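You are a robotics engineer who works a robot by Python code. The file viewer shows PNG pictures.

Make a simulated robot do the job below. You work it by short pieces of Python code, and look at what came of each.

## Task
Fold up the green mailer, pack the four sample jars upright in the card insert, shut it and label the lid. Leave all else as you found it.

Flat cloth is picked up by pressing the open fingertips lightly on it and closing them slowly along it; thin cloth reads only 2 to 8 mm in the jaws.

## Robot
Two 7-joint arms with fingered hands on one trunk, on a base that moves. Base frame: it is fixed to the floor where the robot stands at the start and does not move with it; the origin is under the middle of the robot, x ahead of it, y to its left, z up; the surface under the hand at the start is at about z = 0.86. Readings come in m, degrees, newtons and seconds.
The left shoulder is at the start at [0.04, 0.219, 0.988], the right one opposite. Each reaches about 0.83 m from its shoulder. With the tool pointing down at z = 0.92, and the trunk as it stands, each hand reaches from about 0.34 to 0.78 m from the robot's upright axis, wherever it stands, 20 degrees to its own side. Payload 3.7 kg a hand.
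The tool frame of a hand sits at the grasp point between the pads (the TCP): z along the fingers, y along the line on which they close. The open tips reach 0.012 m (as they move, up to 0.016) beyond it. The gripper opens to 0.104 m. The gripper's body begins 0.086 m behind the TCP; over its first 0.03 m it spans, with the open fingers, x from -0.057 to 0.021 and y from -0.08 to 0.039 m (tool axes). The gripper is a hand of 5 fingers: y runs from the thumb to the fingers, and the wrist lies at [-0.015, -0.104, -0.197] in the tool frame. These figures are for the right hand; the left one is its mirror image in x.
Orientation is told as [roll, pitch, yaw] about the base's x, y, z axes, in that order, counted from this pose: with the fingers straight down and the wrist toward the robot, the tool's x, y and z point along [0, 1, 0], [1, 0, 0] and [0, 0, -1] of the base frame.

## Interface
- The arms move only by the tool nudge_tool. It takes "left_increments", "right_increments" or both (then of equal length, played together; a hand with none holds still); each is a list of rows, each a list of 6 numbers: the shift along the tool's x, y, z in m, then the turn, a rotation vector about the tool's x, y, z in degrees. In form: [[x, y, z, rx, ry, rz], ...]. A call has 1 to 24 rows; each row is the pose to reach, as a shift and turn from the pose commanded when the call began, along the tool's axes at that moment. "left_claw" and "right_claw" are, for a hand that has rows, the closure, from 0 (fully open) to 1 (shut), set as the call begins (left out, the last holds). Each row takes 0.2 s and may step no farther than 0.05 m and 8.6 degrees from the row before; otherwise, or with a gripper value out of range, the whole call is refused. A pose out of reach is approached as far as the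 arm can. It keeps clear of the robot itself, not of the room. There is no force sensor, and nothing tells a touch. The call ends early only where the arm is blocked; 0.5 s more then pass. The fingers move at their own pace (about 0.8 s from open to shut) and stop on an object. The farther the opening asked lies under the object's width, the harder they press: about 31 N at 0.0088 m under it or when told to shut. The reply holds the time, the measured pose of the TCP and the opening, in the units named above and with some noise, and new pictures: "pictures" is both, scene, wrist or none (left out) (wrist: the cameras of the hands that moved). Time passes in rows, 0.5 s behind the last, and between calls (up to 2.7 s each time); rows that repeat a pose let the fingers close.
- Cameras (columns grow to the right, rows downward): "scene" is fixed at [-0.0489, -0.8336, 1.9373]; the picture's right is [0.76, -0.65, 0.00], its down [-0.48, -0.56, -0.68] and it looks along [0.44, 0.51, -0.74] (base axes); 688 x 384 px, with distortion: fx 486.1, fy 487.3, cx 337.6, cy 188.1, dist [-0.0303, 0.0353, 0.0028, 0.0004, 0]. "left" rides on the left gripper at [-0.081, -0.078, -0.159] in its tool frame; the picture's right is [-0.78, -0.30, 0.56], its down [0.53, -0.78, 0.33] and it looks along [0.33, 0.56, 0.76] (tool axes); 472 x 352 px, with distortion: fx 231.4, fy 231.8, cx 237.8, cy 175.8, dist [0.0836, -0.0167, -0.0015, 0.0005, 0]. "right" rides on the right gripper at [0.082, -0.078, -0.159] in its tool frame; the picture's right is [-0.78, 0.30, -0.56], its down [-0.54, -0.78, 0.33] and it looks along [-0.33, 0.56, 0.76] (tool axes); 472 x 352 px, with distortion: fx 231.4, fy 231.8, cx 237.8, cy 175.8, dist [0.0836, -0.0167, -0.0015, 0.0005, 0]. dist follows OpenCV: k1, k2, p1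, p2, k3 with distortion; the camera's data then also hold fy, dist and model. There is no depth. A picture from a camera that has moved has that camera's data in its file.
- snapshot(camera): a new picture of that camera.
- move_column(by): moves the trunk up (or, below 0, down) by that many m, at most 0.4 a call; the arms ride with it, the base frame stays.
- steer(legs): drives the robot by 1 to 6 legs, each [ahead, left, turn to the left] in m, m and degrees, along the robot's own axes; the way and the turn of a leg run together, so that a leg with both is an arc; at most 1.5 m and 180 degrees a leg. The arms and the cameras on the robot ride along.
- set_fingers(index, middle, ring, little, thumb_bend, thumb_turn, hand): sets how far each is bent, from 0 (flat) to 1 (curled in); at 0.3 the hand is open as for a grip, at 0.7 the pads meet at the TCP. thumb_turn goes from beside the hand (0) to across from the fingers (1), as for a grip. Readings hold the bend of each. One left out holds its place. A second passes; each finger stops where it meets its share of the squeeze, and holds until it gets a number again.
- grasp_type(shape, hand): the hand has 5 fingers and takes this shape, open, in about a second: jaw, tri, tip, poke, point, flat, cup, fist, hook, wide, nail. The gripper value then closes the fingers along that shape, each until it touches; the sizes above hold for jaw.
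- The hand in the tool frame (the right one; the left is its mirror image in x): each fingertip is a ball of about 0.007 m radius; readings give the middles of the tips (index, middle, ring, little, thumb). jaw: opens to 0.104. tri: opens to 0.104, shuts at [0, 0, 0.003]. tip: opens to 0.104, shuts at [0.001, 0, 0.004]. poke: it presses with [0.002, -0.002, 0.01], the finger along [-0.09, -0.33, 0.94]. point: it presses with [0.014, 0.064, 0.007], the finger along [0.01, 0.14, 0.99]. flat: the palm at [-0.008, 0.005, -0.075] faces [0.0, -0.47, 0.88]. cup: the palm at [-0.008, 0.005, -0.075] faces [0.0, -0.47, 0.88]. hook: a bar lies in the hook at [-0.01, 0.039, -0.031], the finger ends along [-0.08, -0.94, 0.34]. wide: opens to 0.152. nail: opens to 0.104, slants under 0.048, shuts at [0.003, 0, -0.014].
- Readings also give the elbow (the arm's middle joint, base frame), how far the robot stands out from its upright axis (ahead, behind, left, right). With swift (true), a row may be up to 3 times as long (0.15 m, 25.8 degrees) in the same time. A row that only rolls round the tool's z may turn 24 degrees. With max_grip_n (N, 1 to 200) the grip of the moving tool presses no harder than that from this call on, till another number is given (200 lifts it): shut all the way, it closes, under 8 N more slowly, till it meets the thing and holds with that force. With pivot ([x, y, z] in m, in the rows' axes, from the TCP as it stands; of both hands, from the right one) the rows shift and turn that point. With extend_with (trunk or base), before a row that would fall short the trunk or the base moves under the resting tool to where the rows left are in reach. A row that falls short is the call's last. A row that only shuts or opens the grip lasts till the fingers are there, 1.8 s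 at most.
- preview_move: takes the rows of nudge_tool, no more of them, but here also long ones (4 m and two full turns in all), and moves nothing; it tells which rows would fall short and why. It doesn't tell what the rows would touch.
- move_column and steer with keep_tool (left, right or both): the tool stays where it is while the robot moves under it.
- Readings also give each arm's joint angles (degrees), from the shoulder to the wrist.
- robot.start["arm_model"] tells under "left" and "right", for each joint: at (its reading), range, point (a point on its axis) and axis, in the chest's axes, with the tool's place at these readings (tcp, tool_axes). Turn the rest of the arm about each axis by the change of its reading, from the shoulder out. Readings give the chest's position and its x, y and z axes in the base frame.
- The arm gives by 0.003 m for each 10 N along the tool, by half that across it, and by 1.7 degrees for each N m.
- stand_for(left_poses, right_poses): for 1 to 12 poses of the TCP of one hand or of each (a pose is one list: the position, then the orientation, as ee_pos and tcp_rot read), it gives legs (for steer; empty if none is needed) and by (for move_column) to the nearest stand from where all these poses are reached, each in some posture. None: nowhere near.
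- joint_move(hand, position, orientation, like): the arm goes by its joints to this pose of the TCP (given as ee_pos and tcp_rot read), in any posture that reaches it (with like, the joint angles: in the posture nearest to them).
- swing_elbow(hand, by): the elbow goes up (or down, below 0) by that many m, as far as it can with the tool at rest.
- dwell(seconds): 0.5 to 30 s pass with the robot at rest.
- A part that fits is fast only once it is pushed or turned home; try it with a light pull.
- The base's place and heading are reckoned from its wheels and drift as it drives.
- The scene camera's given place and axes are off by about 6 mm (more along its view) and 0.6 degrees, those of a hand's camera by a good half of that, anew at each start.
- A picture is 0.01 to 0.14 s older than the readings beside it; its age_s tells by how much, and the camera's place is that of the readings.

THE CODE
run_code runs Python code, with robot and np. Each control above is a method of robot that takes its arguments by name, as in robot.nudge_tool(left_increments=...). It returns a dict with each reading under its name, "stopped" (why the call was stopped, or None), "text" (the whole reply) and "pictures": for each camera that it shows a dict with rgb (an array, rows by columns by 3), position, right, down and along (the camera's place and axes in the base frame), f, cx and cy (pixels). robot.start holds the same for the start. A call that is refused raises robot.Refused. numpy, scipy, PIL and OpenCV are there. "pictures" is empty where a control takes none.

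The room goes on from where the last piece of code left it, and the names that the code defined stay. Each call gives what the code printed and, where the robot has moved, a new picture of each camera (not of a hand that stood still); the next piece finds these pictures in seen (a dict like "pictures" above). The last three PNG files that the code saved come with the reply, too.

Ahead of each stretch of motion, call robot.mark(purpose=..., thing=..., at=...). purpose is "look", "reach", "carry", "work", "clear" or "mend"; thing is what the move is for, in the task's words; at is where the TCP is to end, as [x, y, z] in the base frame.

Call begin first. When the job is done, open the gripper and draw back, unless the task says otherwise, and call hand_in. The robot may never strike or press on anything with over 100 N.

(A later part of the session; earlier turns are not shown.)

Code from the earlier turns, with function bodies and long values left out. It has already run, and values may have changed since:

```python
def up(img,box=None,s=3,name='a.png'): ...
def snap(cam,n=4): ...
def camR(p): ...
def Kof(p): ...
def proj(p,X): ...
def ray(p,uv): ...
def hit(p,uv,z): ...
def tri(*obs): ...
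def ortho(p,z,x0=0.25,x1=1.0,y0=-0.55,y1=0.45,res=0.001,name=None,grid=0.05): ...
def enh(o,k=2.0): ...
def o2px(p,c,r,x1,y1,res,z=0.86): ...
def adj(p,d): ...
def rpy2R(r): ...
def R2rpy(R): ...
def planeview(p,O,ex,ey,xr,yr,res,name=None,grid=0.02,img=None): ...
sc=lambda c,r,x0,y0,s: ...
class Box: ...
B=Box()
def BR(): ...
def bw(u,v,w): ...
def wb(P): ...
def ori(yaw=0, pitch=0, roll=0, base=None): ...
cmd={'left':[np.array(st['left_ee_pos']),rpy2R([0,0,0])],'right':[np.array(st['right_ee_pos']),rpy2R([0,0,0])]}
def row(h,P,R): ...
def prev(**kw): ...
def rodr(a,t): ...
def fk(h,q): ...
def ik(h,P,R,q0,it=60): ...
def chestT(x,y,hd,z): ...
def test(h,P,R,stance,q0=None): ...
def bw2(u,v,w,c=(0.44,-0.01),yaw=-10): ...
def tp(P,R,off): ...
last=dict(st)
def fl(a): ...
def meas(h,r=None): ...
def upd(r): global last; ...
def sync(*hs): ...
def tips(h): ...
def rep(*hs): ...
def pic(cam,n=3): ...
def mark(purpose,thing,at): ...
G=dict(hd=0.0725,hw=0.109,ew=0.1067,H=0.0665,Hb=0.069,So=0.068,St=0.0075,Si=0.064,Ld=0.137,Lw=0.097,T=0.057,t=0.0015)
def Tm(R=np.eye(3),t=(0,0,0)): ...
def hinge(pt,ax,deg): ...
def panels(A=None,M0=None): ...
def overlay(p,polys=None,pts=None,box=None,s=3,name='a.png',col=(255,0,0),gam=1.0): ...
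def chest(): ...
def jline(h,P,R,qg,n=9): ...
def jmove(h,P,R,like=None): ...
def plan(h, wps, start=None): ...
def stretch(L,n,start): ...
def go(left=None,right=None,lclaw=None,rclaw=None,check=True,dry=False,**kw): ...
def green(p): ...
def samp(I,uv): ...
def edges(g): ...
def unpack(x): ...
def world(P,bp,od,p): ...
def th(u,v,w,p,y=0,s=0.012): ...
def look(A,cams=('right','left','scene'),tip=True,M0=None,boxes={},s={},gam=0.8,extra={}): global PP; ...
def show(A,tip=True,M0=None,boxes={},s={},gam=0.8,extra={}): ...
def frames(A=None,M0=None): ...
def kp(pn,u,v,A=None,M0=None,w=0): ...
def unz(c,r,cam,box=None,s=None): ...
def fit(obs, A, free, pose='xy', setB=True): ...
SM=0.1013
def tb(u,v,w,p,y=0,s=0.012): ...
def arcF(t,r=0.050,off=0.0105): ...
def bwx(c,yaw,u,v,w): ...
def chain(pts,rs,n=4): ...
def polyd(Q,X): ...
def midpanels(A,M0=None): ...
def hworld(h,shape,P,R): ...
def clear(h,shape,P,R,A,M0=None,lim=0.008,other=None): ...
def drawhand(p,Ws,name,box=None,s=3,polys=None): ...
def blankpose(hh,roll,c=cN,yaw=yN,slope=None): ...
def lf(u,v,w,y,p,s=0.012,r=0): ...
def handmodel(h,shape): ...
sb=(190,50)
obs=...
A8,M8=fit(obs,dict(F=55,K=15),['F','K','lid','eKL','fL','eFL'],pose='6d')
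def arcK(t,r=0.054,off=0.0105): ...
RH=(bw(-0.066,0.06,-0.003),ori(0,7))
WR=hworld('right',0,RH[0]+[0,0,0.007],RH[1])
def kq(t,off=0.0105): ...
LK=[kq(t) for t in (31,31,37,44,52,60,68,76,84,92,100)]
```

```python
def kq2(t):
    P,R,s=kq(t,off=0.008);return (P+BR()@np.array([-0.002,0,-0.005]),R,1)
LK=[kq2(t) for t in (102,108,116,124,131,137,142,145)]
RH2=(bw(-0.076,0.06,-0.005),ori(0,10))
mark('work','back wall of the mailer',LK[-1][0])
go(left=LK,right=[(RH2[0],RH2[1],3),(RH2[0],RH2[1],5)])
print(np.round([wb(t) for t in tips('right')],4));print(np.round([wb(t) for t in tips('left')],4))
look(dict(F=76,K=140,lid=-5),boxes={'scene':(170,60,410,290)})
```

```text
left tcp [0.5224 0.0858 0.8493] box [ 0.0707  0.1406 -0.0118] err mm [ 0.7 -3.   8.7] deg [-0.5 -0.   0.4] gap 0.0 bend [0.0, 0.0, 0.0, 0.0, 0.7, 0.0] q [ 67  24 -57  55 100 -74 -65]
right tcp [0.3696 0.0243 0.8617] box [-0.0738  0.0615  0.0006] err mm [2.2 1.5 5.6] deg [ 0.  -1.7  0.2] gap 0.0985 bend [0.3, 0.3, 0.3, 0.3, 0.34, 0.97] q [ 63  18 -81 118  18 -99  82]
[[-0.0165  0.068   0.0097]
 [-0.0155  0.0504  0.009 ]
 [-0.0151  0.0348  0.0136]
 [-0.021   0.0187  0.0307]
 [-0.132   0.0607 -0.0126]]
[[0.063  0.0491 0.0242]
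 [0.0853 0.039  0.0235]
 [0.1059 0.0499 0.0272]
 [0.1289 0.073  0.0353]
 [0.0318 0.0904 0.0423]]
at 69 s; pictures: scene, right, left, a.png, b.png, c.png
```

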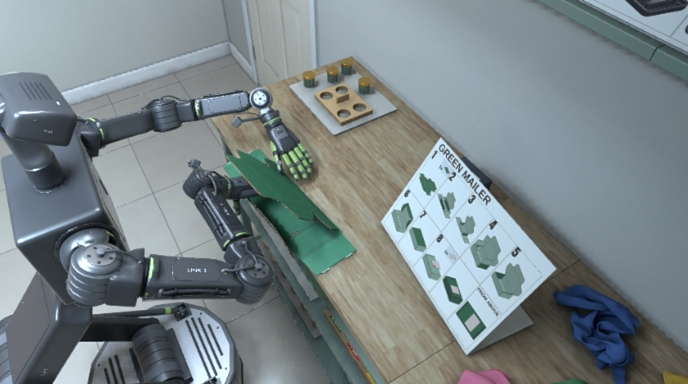

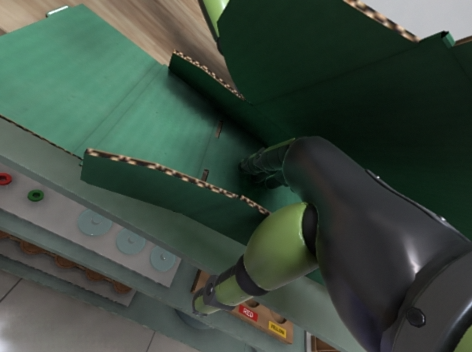

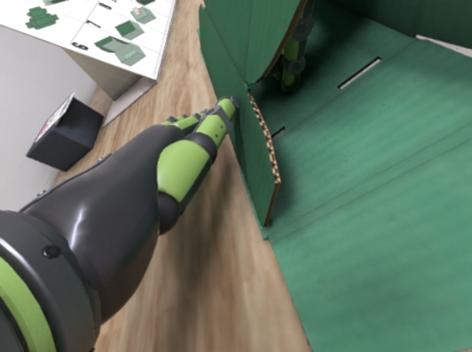

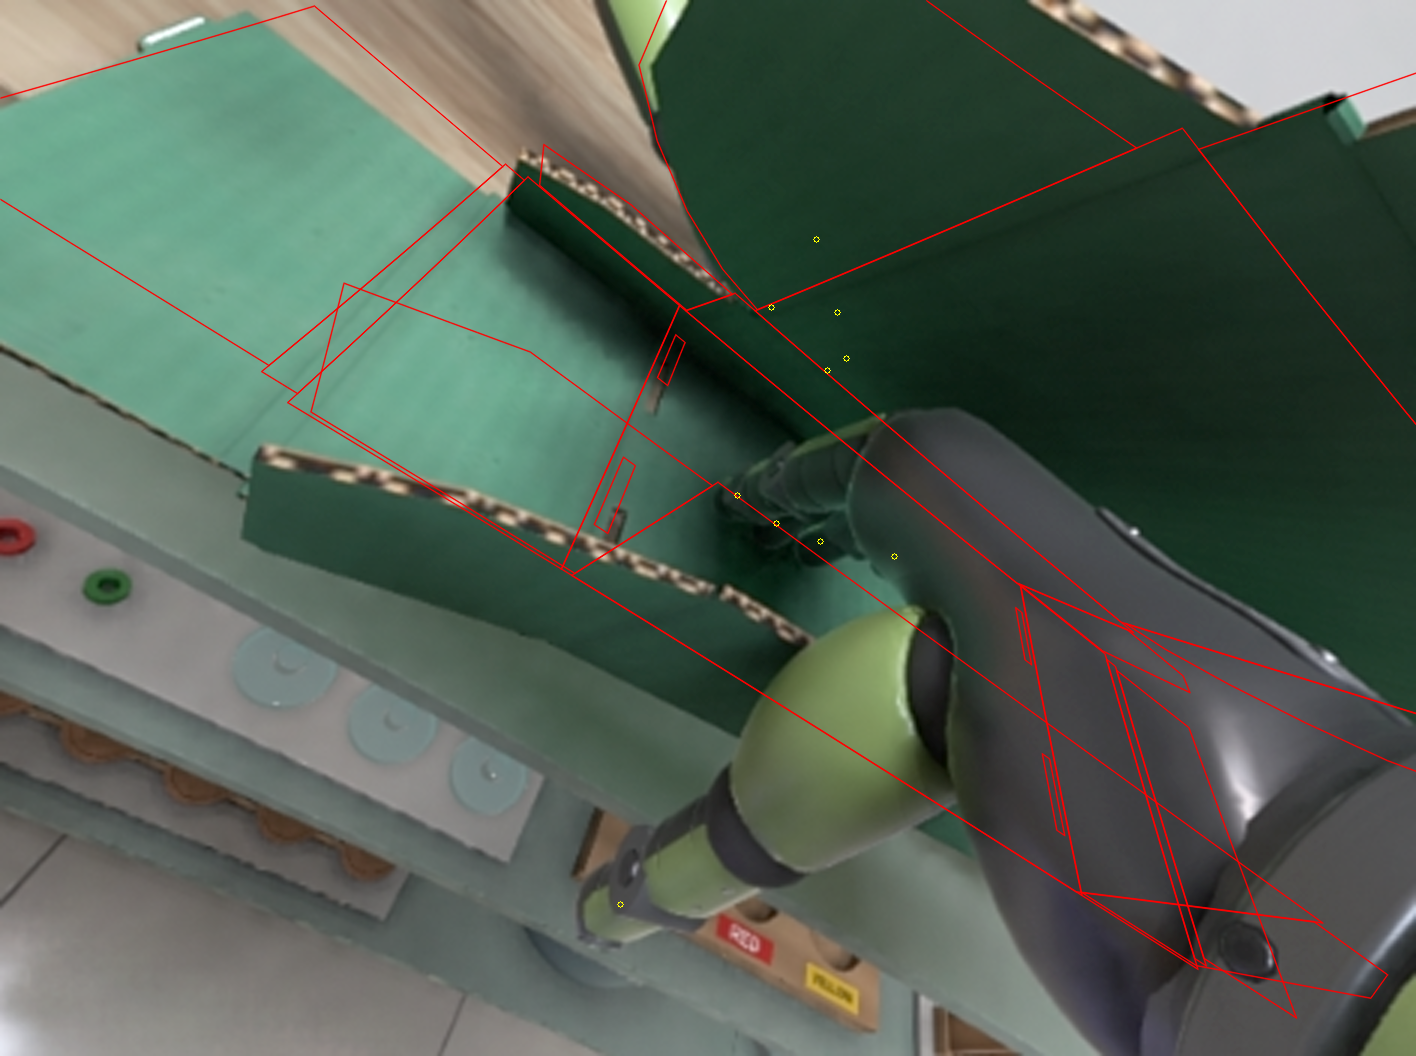

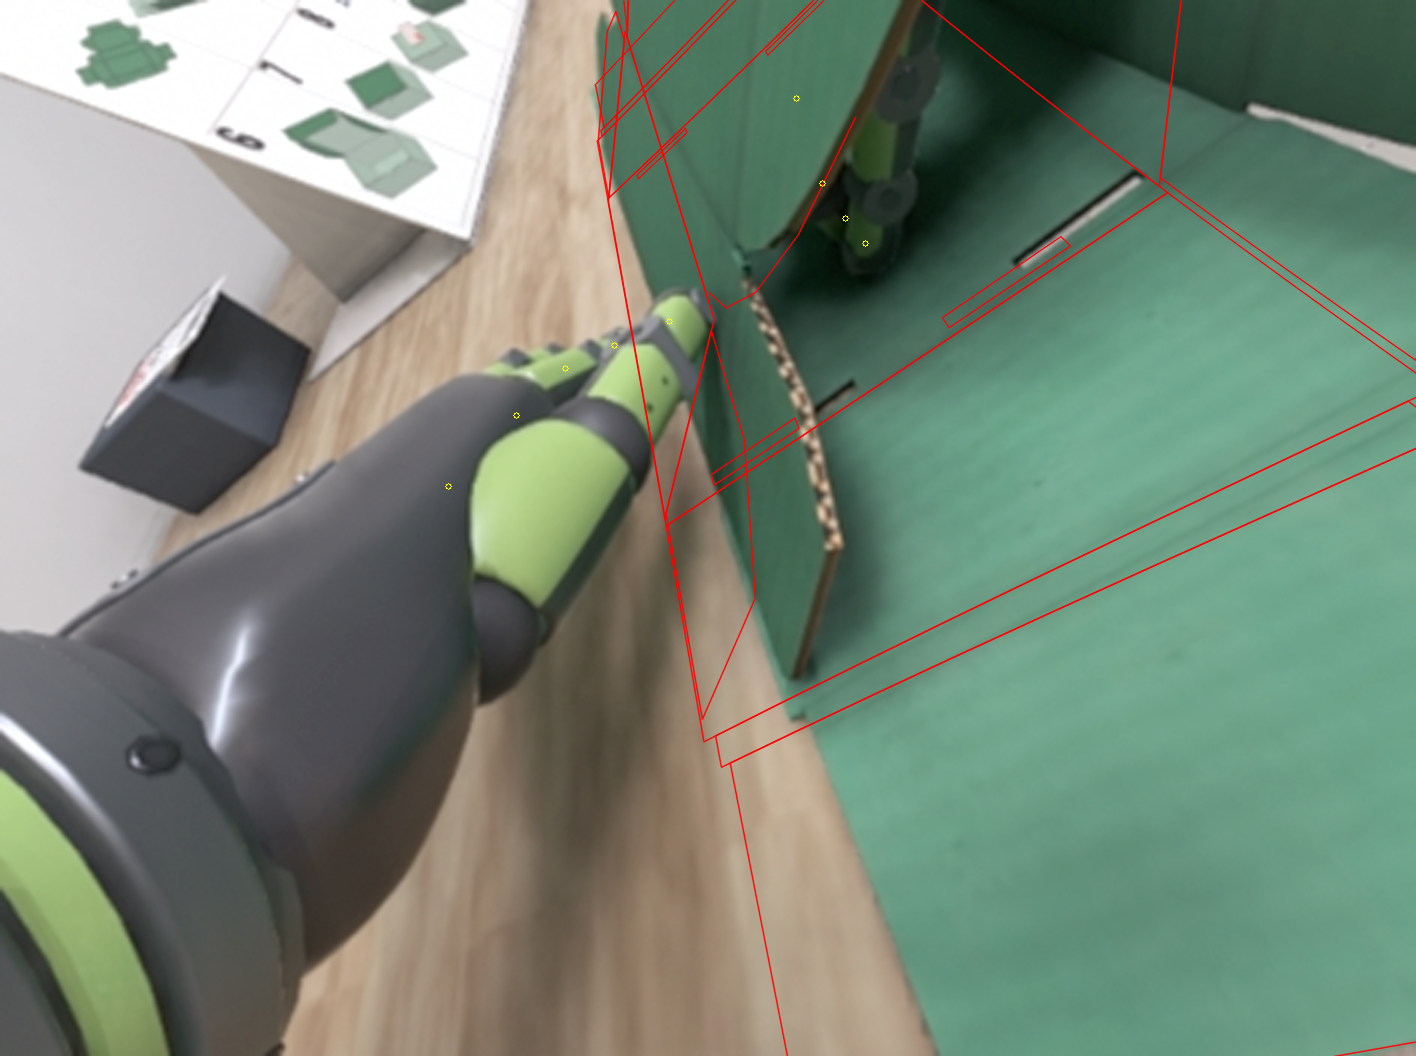

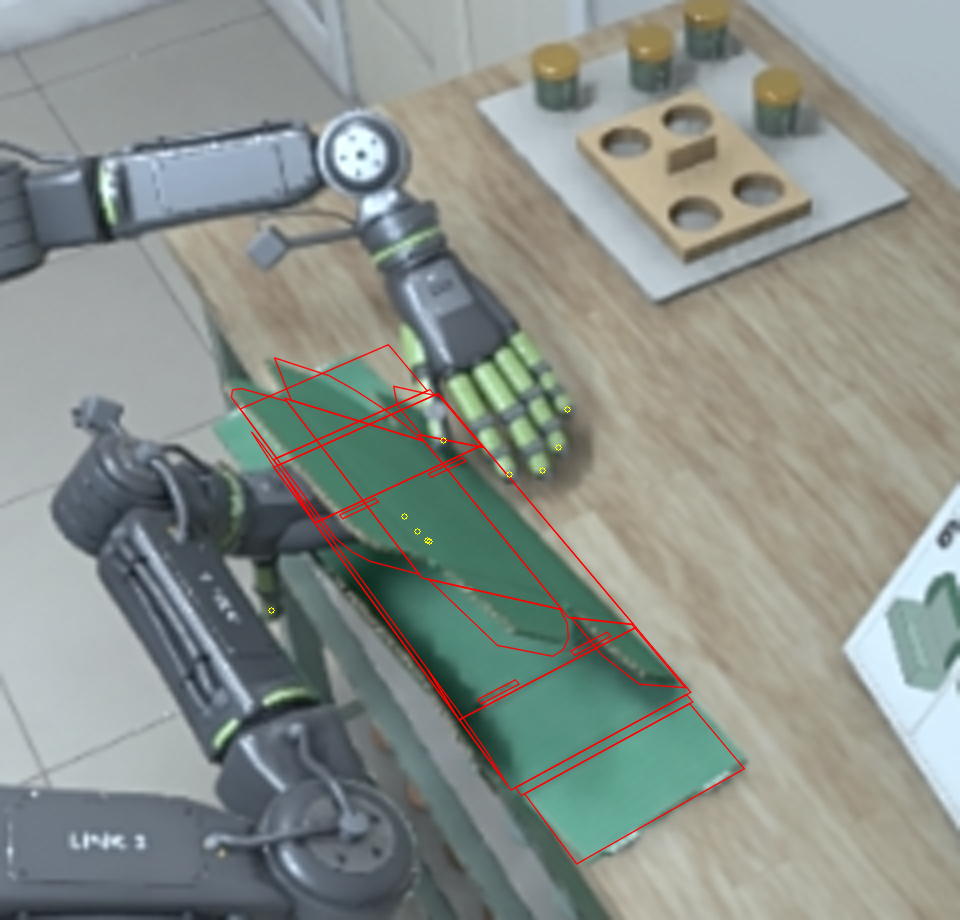

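```python
sb=(170,60)
obs=[('left','base',-0.0231,SM,(1018,264)),('left','base',-0.052,SM,(1139,176)),('left','base',0.0231,SM,(854,384)),('left','base',-0.0715,0.1046,(1249,107)),('left','oL',0.0715,0.176,(790,718)),('left','eKL',0.0735,0.1714,(805,678)),('left','eKL',0.1218,0.1714,(843,545)),('left','K',0.1395,0.1046,(752,266)),
('right','base',0.0231,SM,(653,412)),('right','base',-0.0231,SM,(620,510)),('right','F',-0.1383,0.1046,(720,587)),('right','oL',0.0715,0.176,(500,194)),('right','iL',0.0667,0.2481,(250,12)),('right','K',0.1395,0.1046,(728,298)),('right','lid',0.278,0.0965,(1322,108)),('right','oL',-0.0715,0.176,(238,490)),
('scene','iR',-0.0667,-0.2481,(580,862),sb),('scene','iR',0.0667,-0.2481,(746,763),sb),('scene','iL',-0.0667,0.2481,(213,428),sb)]
A,_=fit(obs,dict(F=76,K=130),['F','K','lid','eKL'])
show(A,boxes={'scene':(170,60,410,290)})
print(np.round([wb(t) for t in tips('right')],4));print(np.round([wb(t) for t in tips('left')],4))
print(clear('right',0,*meas('right'),A,None,0.012));print(clear('left','flat',*meas('left'),A,None,0.006))
```

```text
d [-13.3   1.4   3.3  -0.   -0.    0. ] {'F': 74.1, 'K': 133.5, 'lid': -0.4, 'eKL': 2.3} res [0.4 0.5 0.1 1.5 1.3 4.8 1.6 0.8 1.2 0.7 0.5 2.3 0.7 2.9 2.1 1.9 1.5 0.9
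 1.2]
B [ 0.4223 -0.044   0.8611] -3.55
[[ 0.0007  0.0682  0.0097]
 [ 0.0007  0.0506  0.009 ]
 [ 0.0003  0.035   0.0136]
 [-0.0065  0.0193  0.0307]
 [-0.115   0.0675 -0.0126]]
[[0.0791 0.0449 0.0242]
 [0.1008 0.0335 0.0235]
 [0.1219 0.0432 0.0272]
 [0.1462 0.065  0.0353]
 [0.0503 0.0879 0.0423]]
[(-9, 'thumb4', 'F'), (0, 'index11', 'base'), (0, 'middle11', 'base'), (3, 'middle11', 'table'), (3, 'ring11', 'base'), (4, 'index11', 'table'), (7, 'ring11', 'table')]
[(2, 'thumb15', 'K')]
at 69 s; pictures: a.png, b.png, c.png
```

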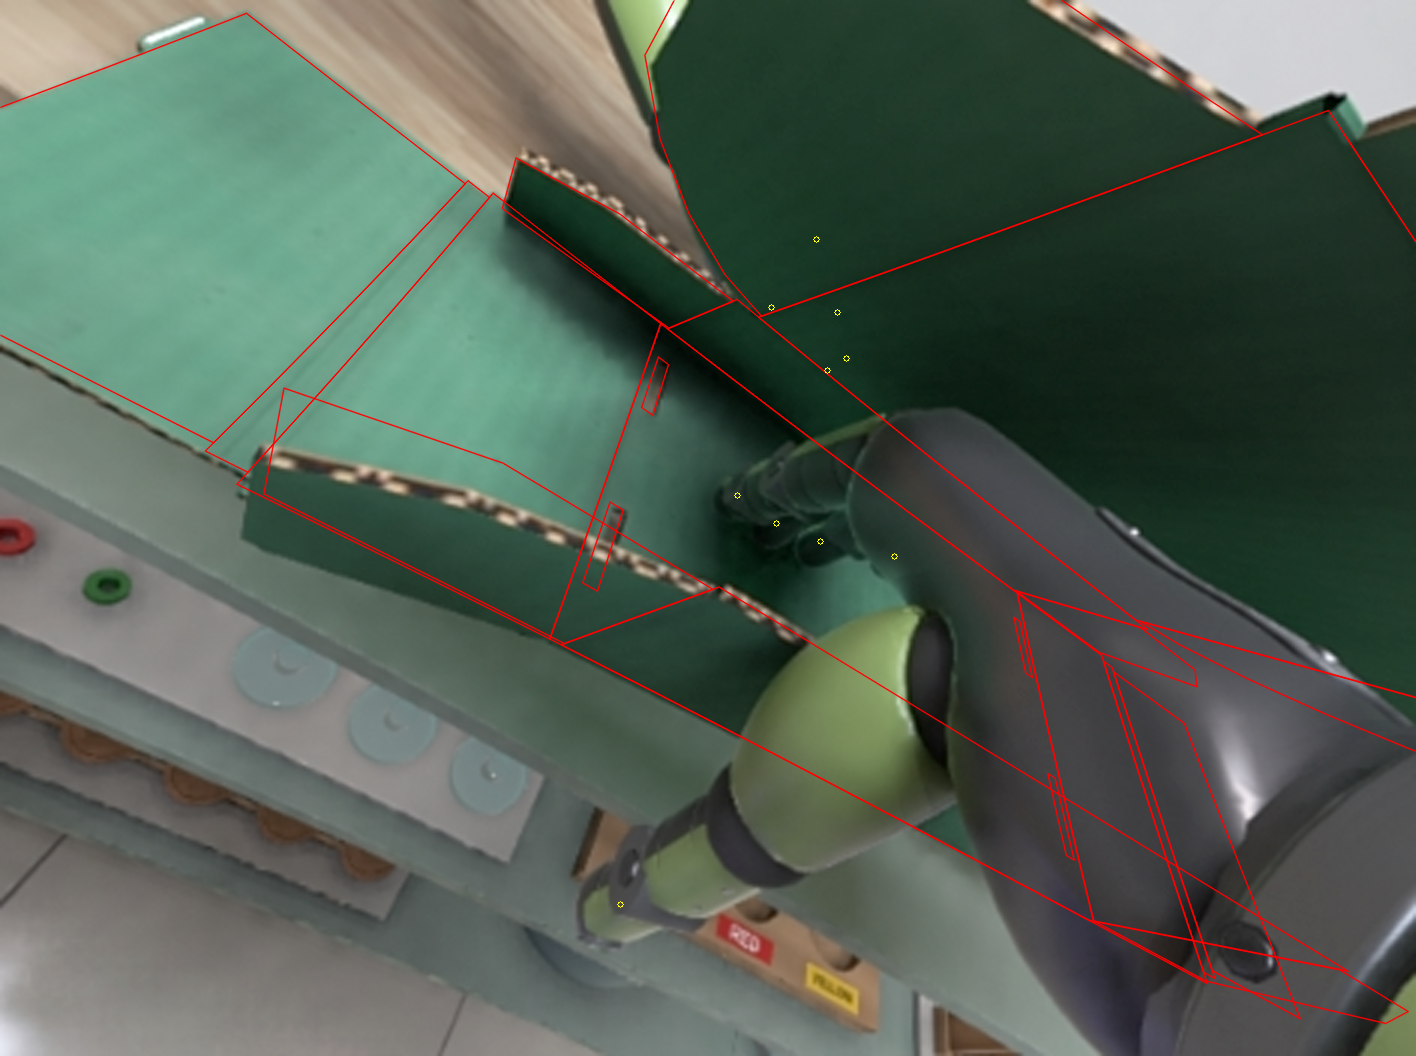

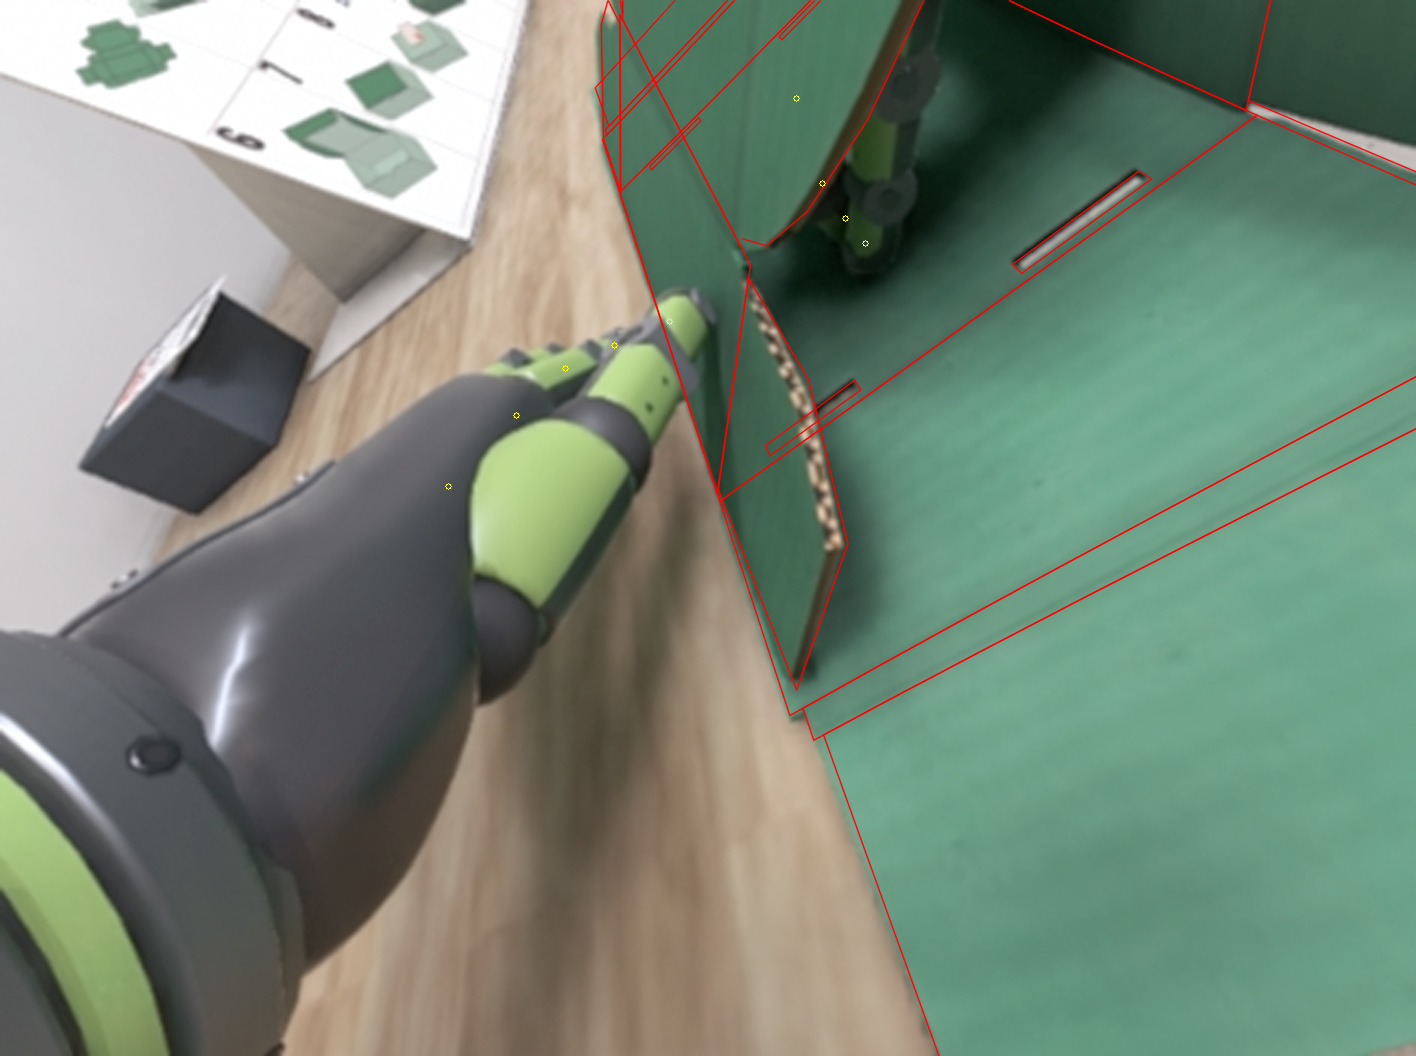

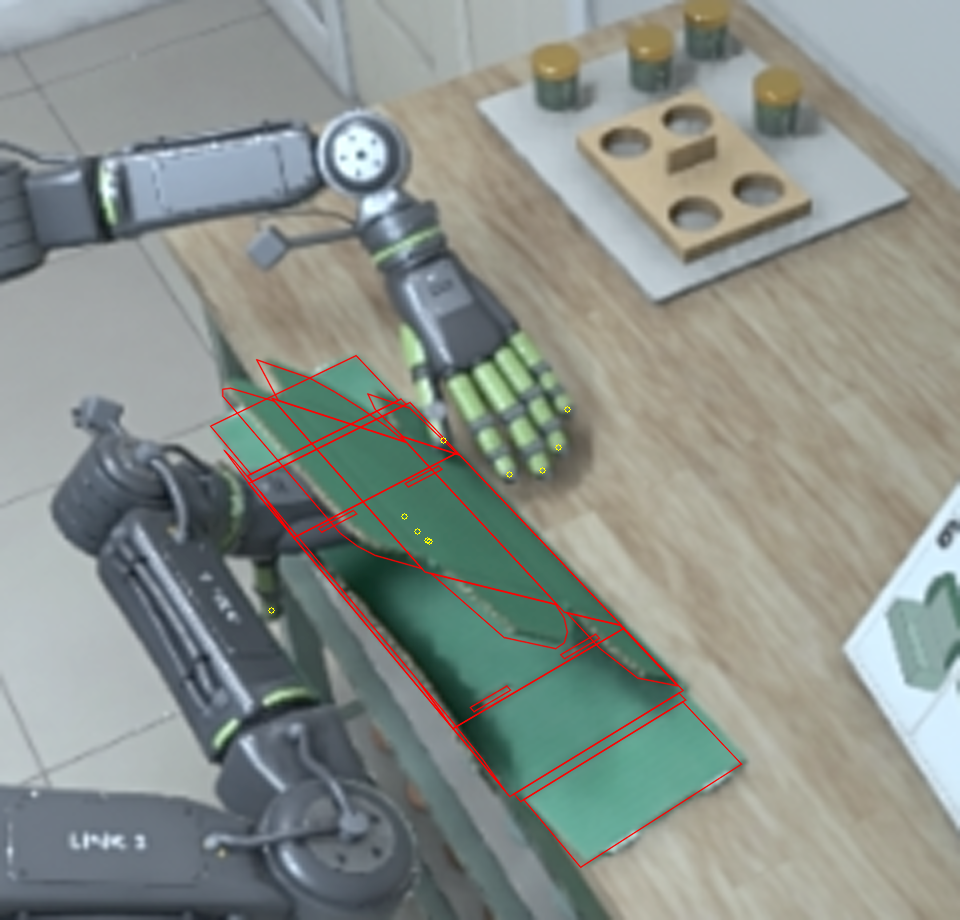

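```python
P0,R0c=cmd['left']
u0,w0=0.0503,0.0423;u1,w1=arcK(145,r=0.049,off=0.0105);print(u1,w1)
dP=BR()@np.array([u1-u0,0,w1-w0-0.002])
mark('work','back wall of the mailer',P0+dP)
go(left=[(P0+dP,R0c,4)],right=[(cmd['right'][0]-[0,0,0.002],cmd['right'][1],1),(cmd['right'][0]-[0,0,0.002],cmd['right'][1],3)])
print(np.round([wb(t) for t in tips('left')],4))
look(dict(F=74,K=144,lid=-5),boxes={'scene':(170,60,410,290)},cams=('right','left'))
```

```text
0.03738410241152537 0.03670634184623567
left tcp [0.5112 0.0873 0.8429] box [ 0.0807  0.1366 -0.0182] err mm [ 2.2 -2.2  9.9] deg [-1.6  0.6  0.8] gap 0.0 bend [0.0, 0.0, 0.0, 0.0, 0.74, 0.0] q [ 65  26 -57  59 100 -72 -63]
right tcp [0.368  0.0232 0.8617] box [-0.0583  0.0638  0.0006] err mm [0.8 0.1 7.6] deg [-0.2 -2.   0.2] gap 0.1037 bend [0.3, 0.3, 0.3, 0.3, 0.29, 0.97] q [ 63  18 -81 118  17 -99  82]
[[0.0688 0.0463 0.0196]
 [0.0906 0.0351 0.0189]
 [0.1117 0.045  0.0223]
 [0.1359 0.067  0.0296]
 [0.0471 0.0878 0.0385]]
at 71 s; pictures: scene, right, left, a.png, b.png
```

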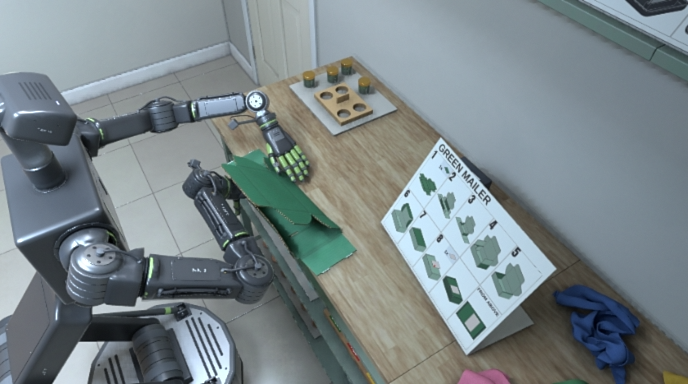

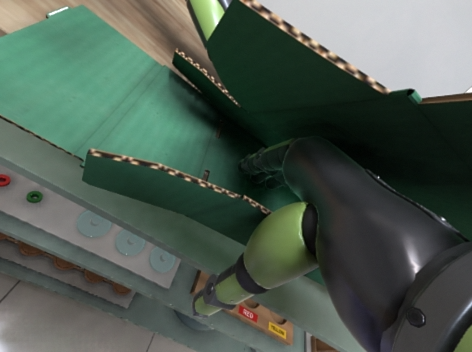

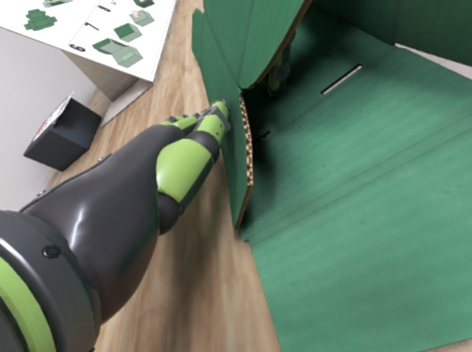

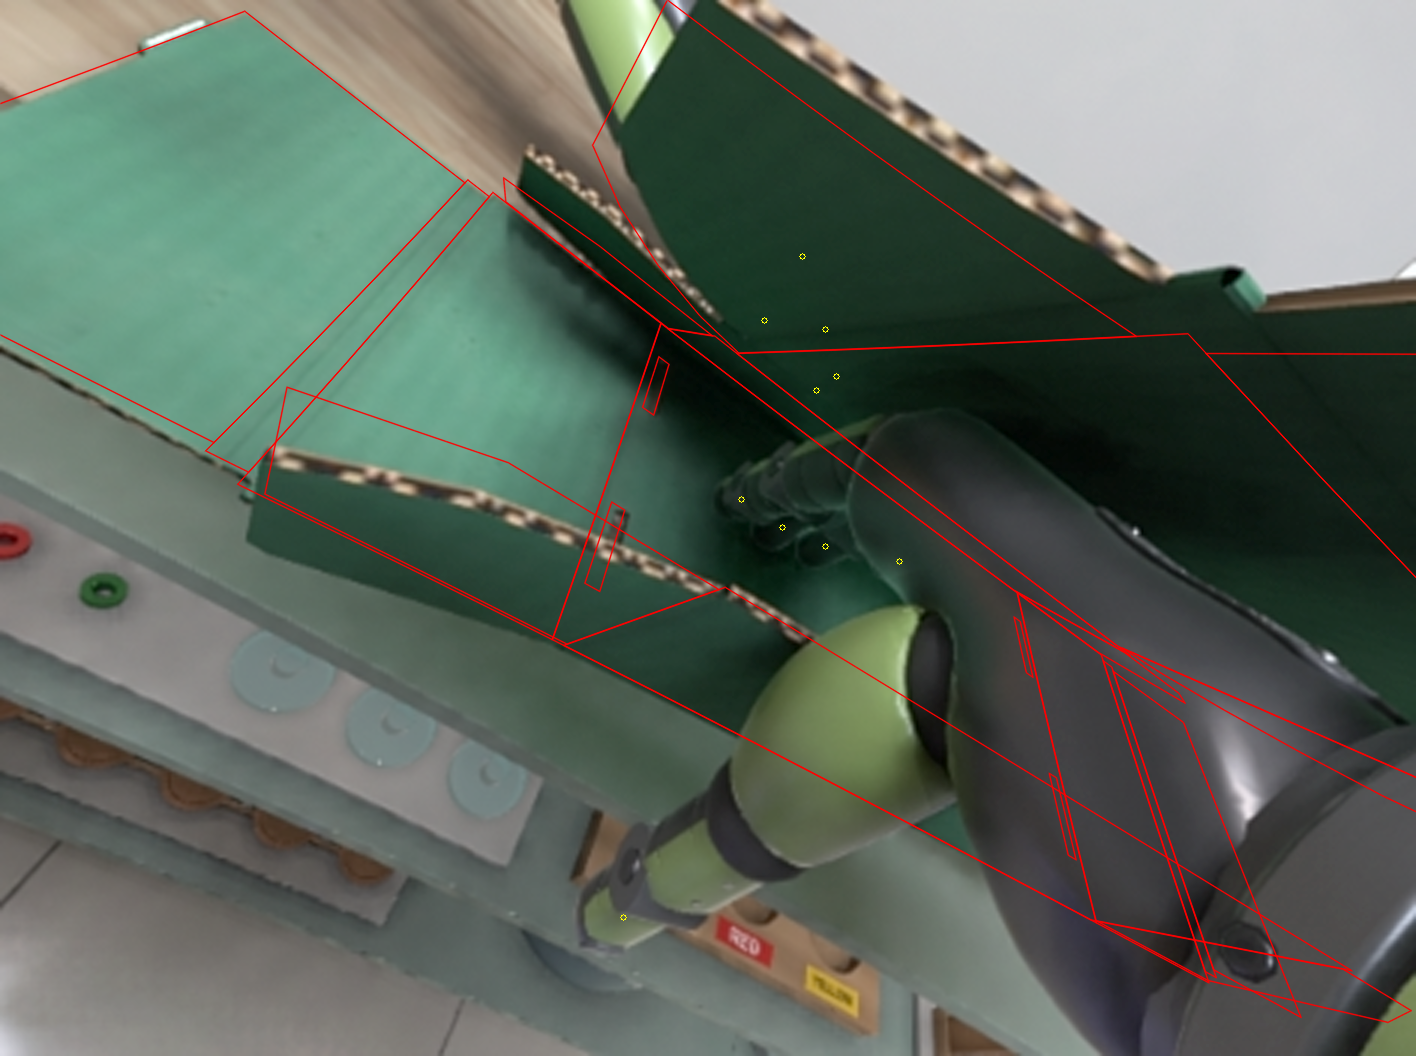

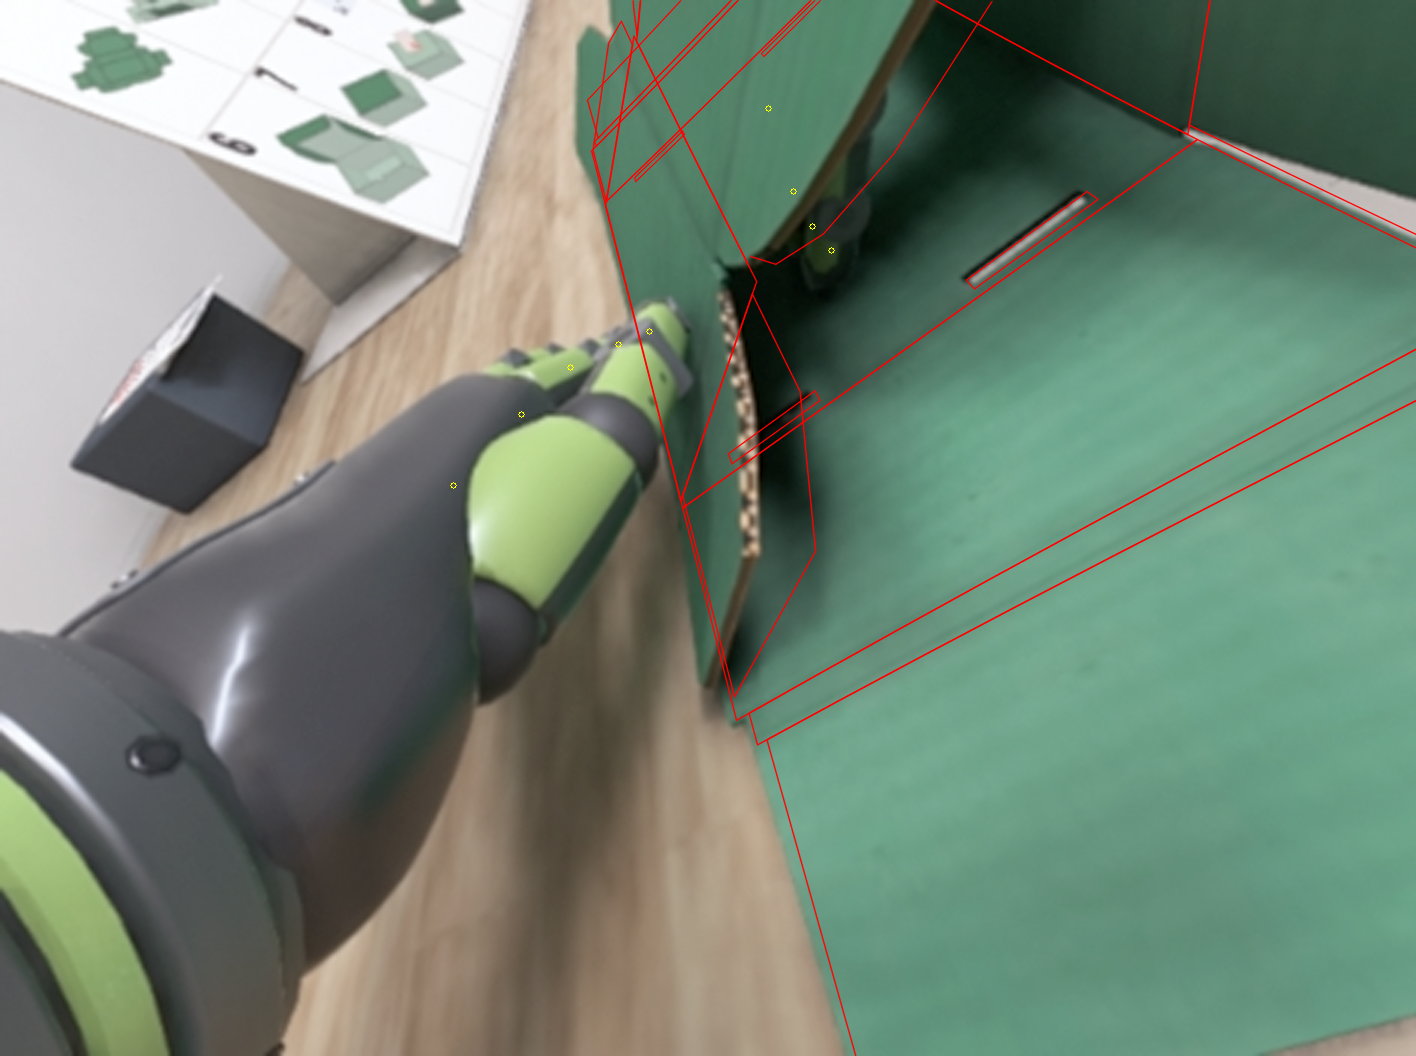

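```python
a_,_=fit([('left','K',0.1395,0.1046,(727,283)),('right','K',0.1395,0.1046,(718,322)),('right','lid',0.278,0.0965,(1222,280)),('left','eKL',0.1218,0.1714,(758,553))],dict(F=74,K=138),['K','lid','eKL'],pose=None)
def kq3(t,v,y,p,r=0.052):
    u,w=arcK(t,r=r);return lf(u,v,w-0.004,y,p,1)
LK=[kq3(132,0.09,-88,9),kq3(116,0.092,-85,12),kq3(100,0.096,-81,15),kq3(84,0.102,-77,18),kq3(68,0.112,-73,20),lf(0.122,0.135,0.04,-70,20,1),lf(0.124,0.17,0.045,-68,19,1),lf(0.122,0.205,0.055,-64,17,1),lf(0.118,0.235,0.075,-58,14,1),lf(0.11,0.255,0.10,-51,12,1)]
for q in LK[4:]: print(clear('left','flat',q[0],q[1],dict(F=74,K=68,eKL=-5),None,0.006))
mark('clear','back wall of the mailer',LK[-1][0])
go(left=LK)
look(dict(F=74,K=70),boxes={'scene':(170,60,410,290)})
```

```text
d [ 0.  0. -0. -0. -0.  0.] {'K': 139.3, 'lid': -0.5, 'eKL': -5.8} res [2.7 2.7 1.5 1.5]
[(-11, 'thumb9', 'eKL'), (4, 'thumb15', 'K')]
[]
[]
[]
[]
[]
left tcp [0.554  0.2661 0.9076] box [0.1123 0.3177 0.0465] err mm [ 1.3 -2.8  3.2] deg [-0.2  0.1  0. ] gap 0.0 bend [0.0, 0.0, 0.0, 0.0, 0.7, 0.0] q [ 60  54 -51  81  94 -56 -31]
at 76 s; pictures: scene, right, left, a.png, b.png, c.png
```

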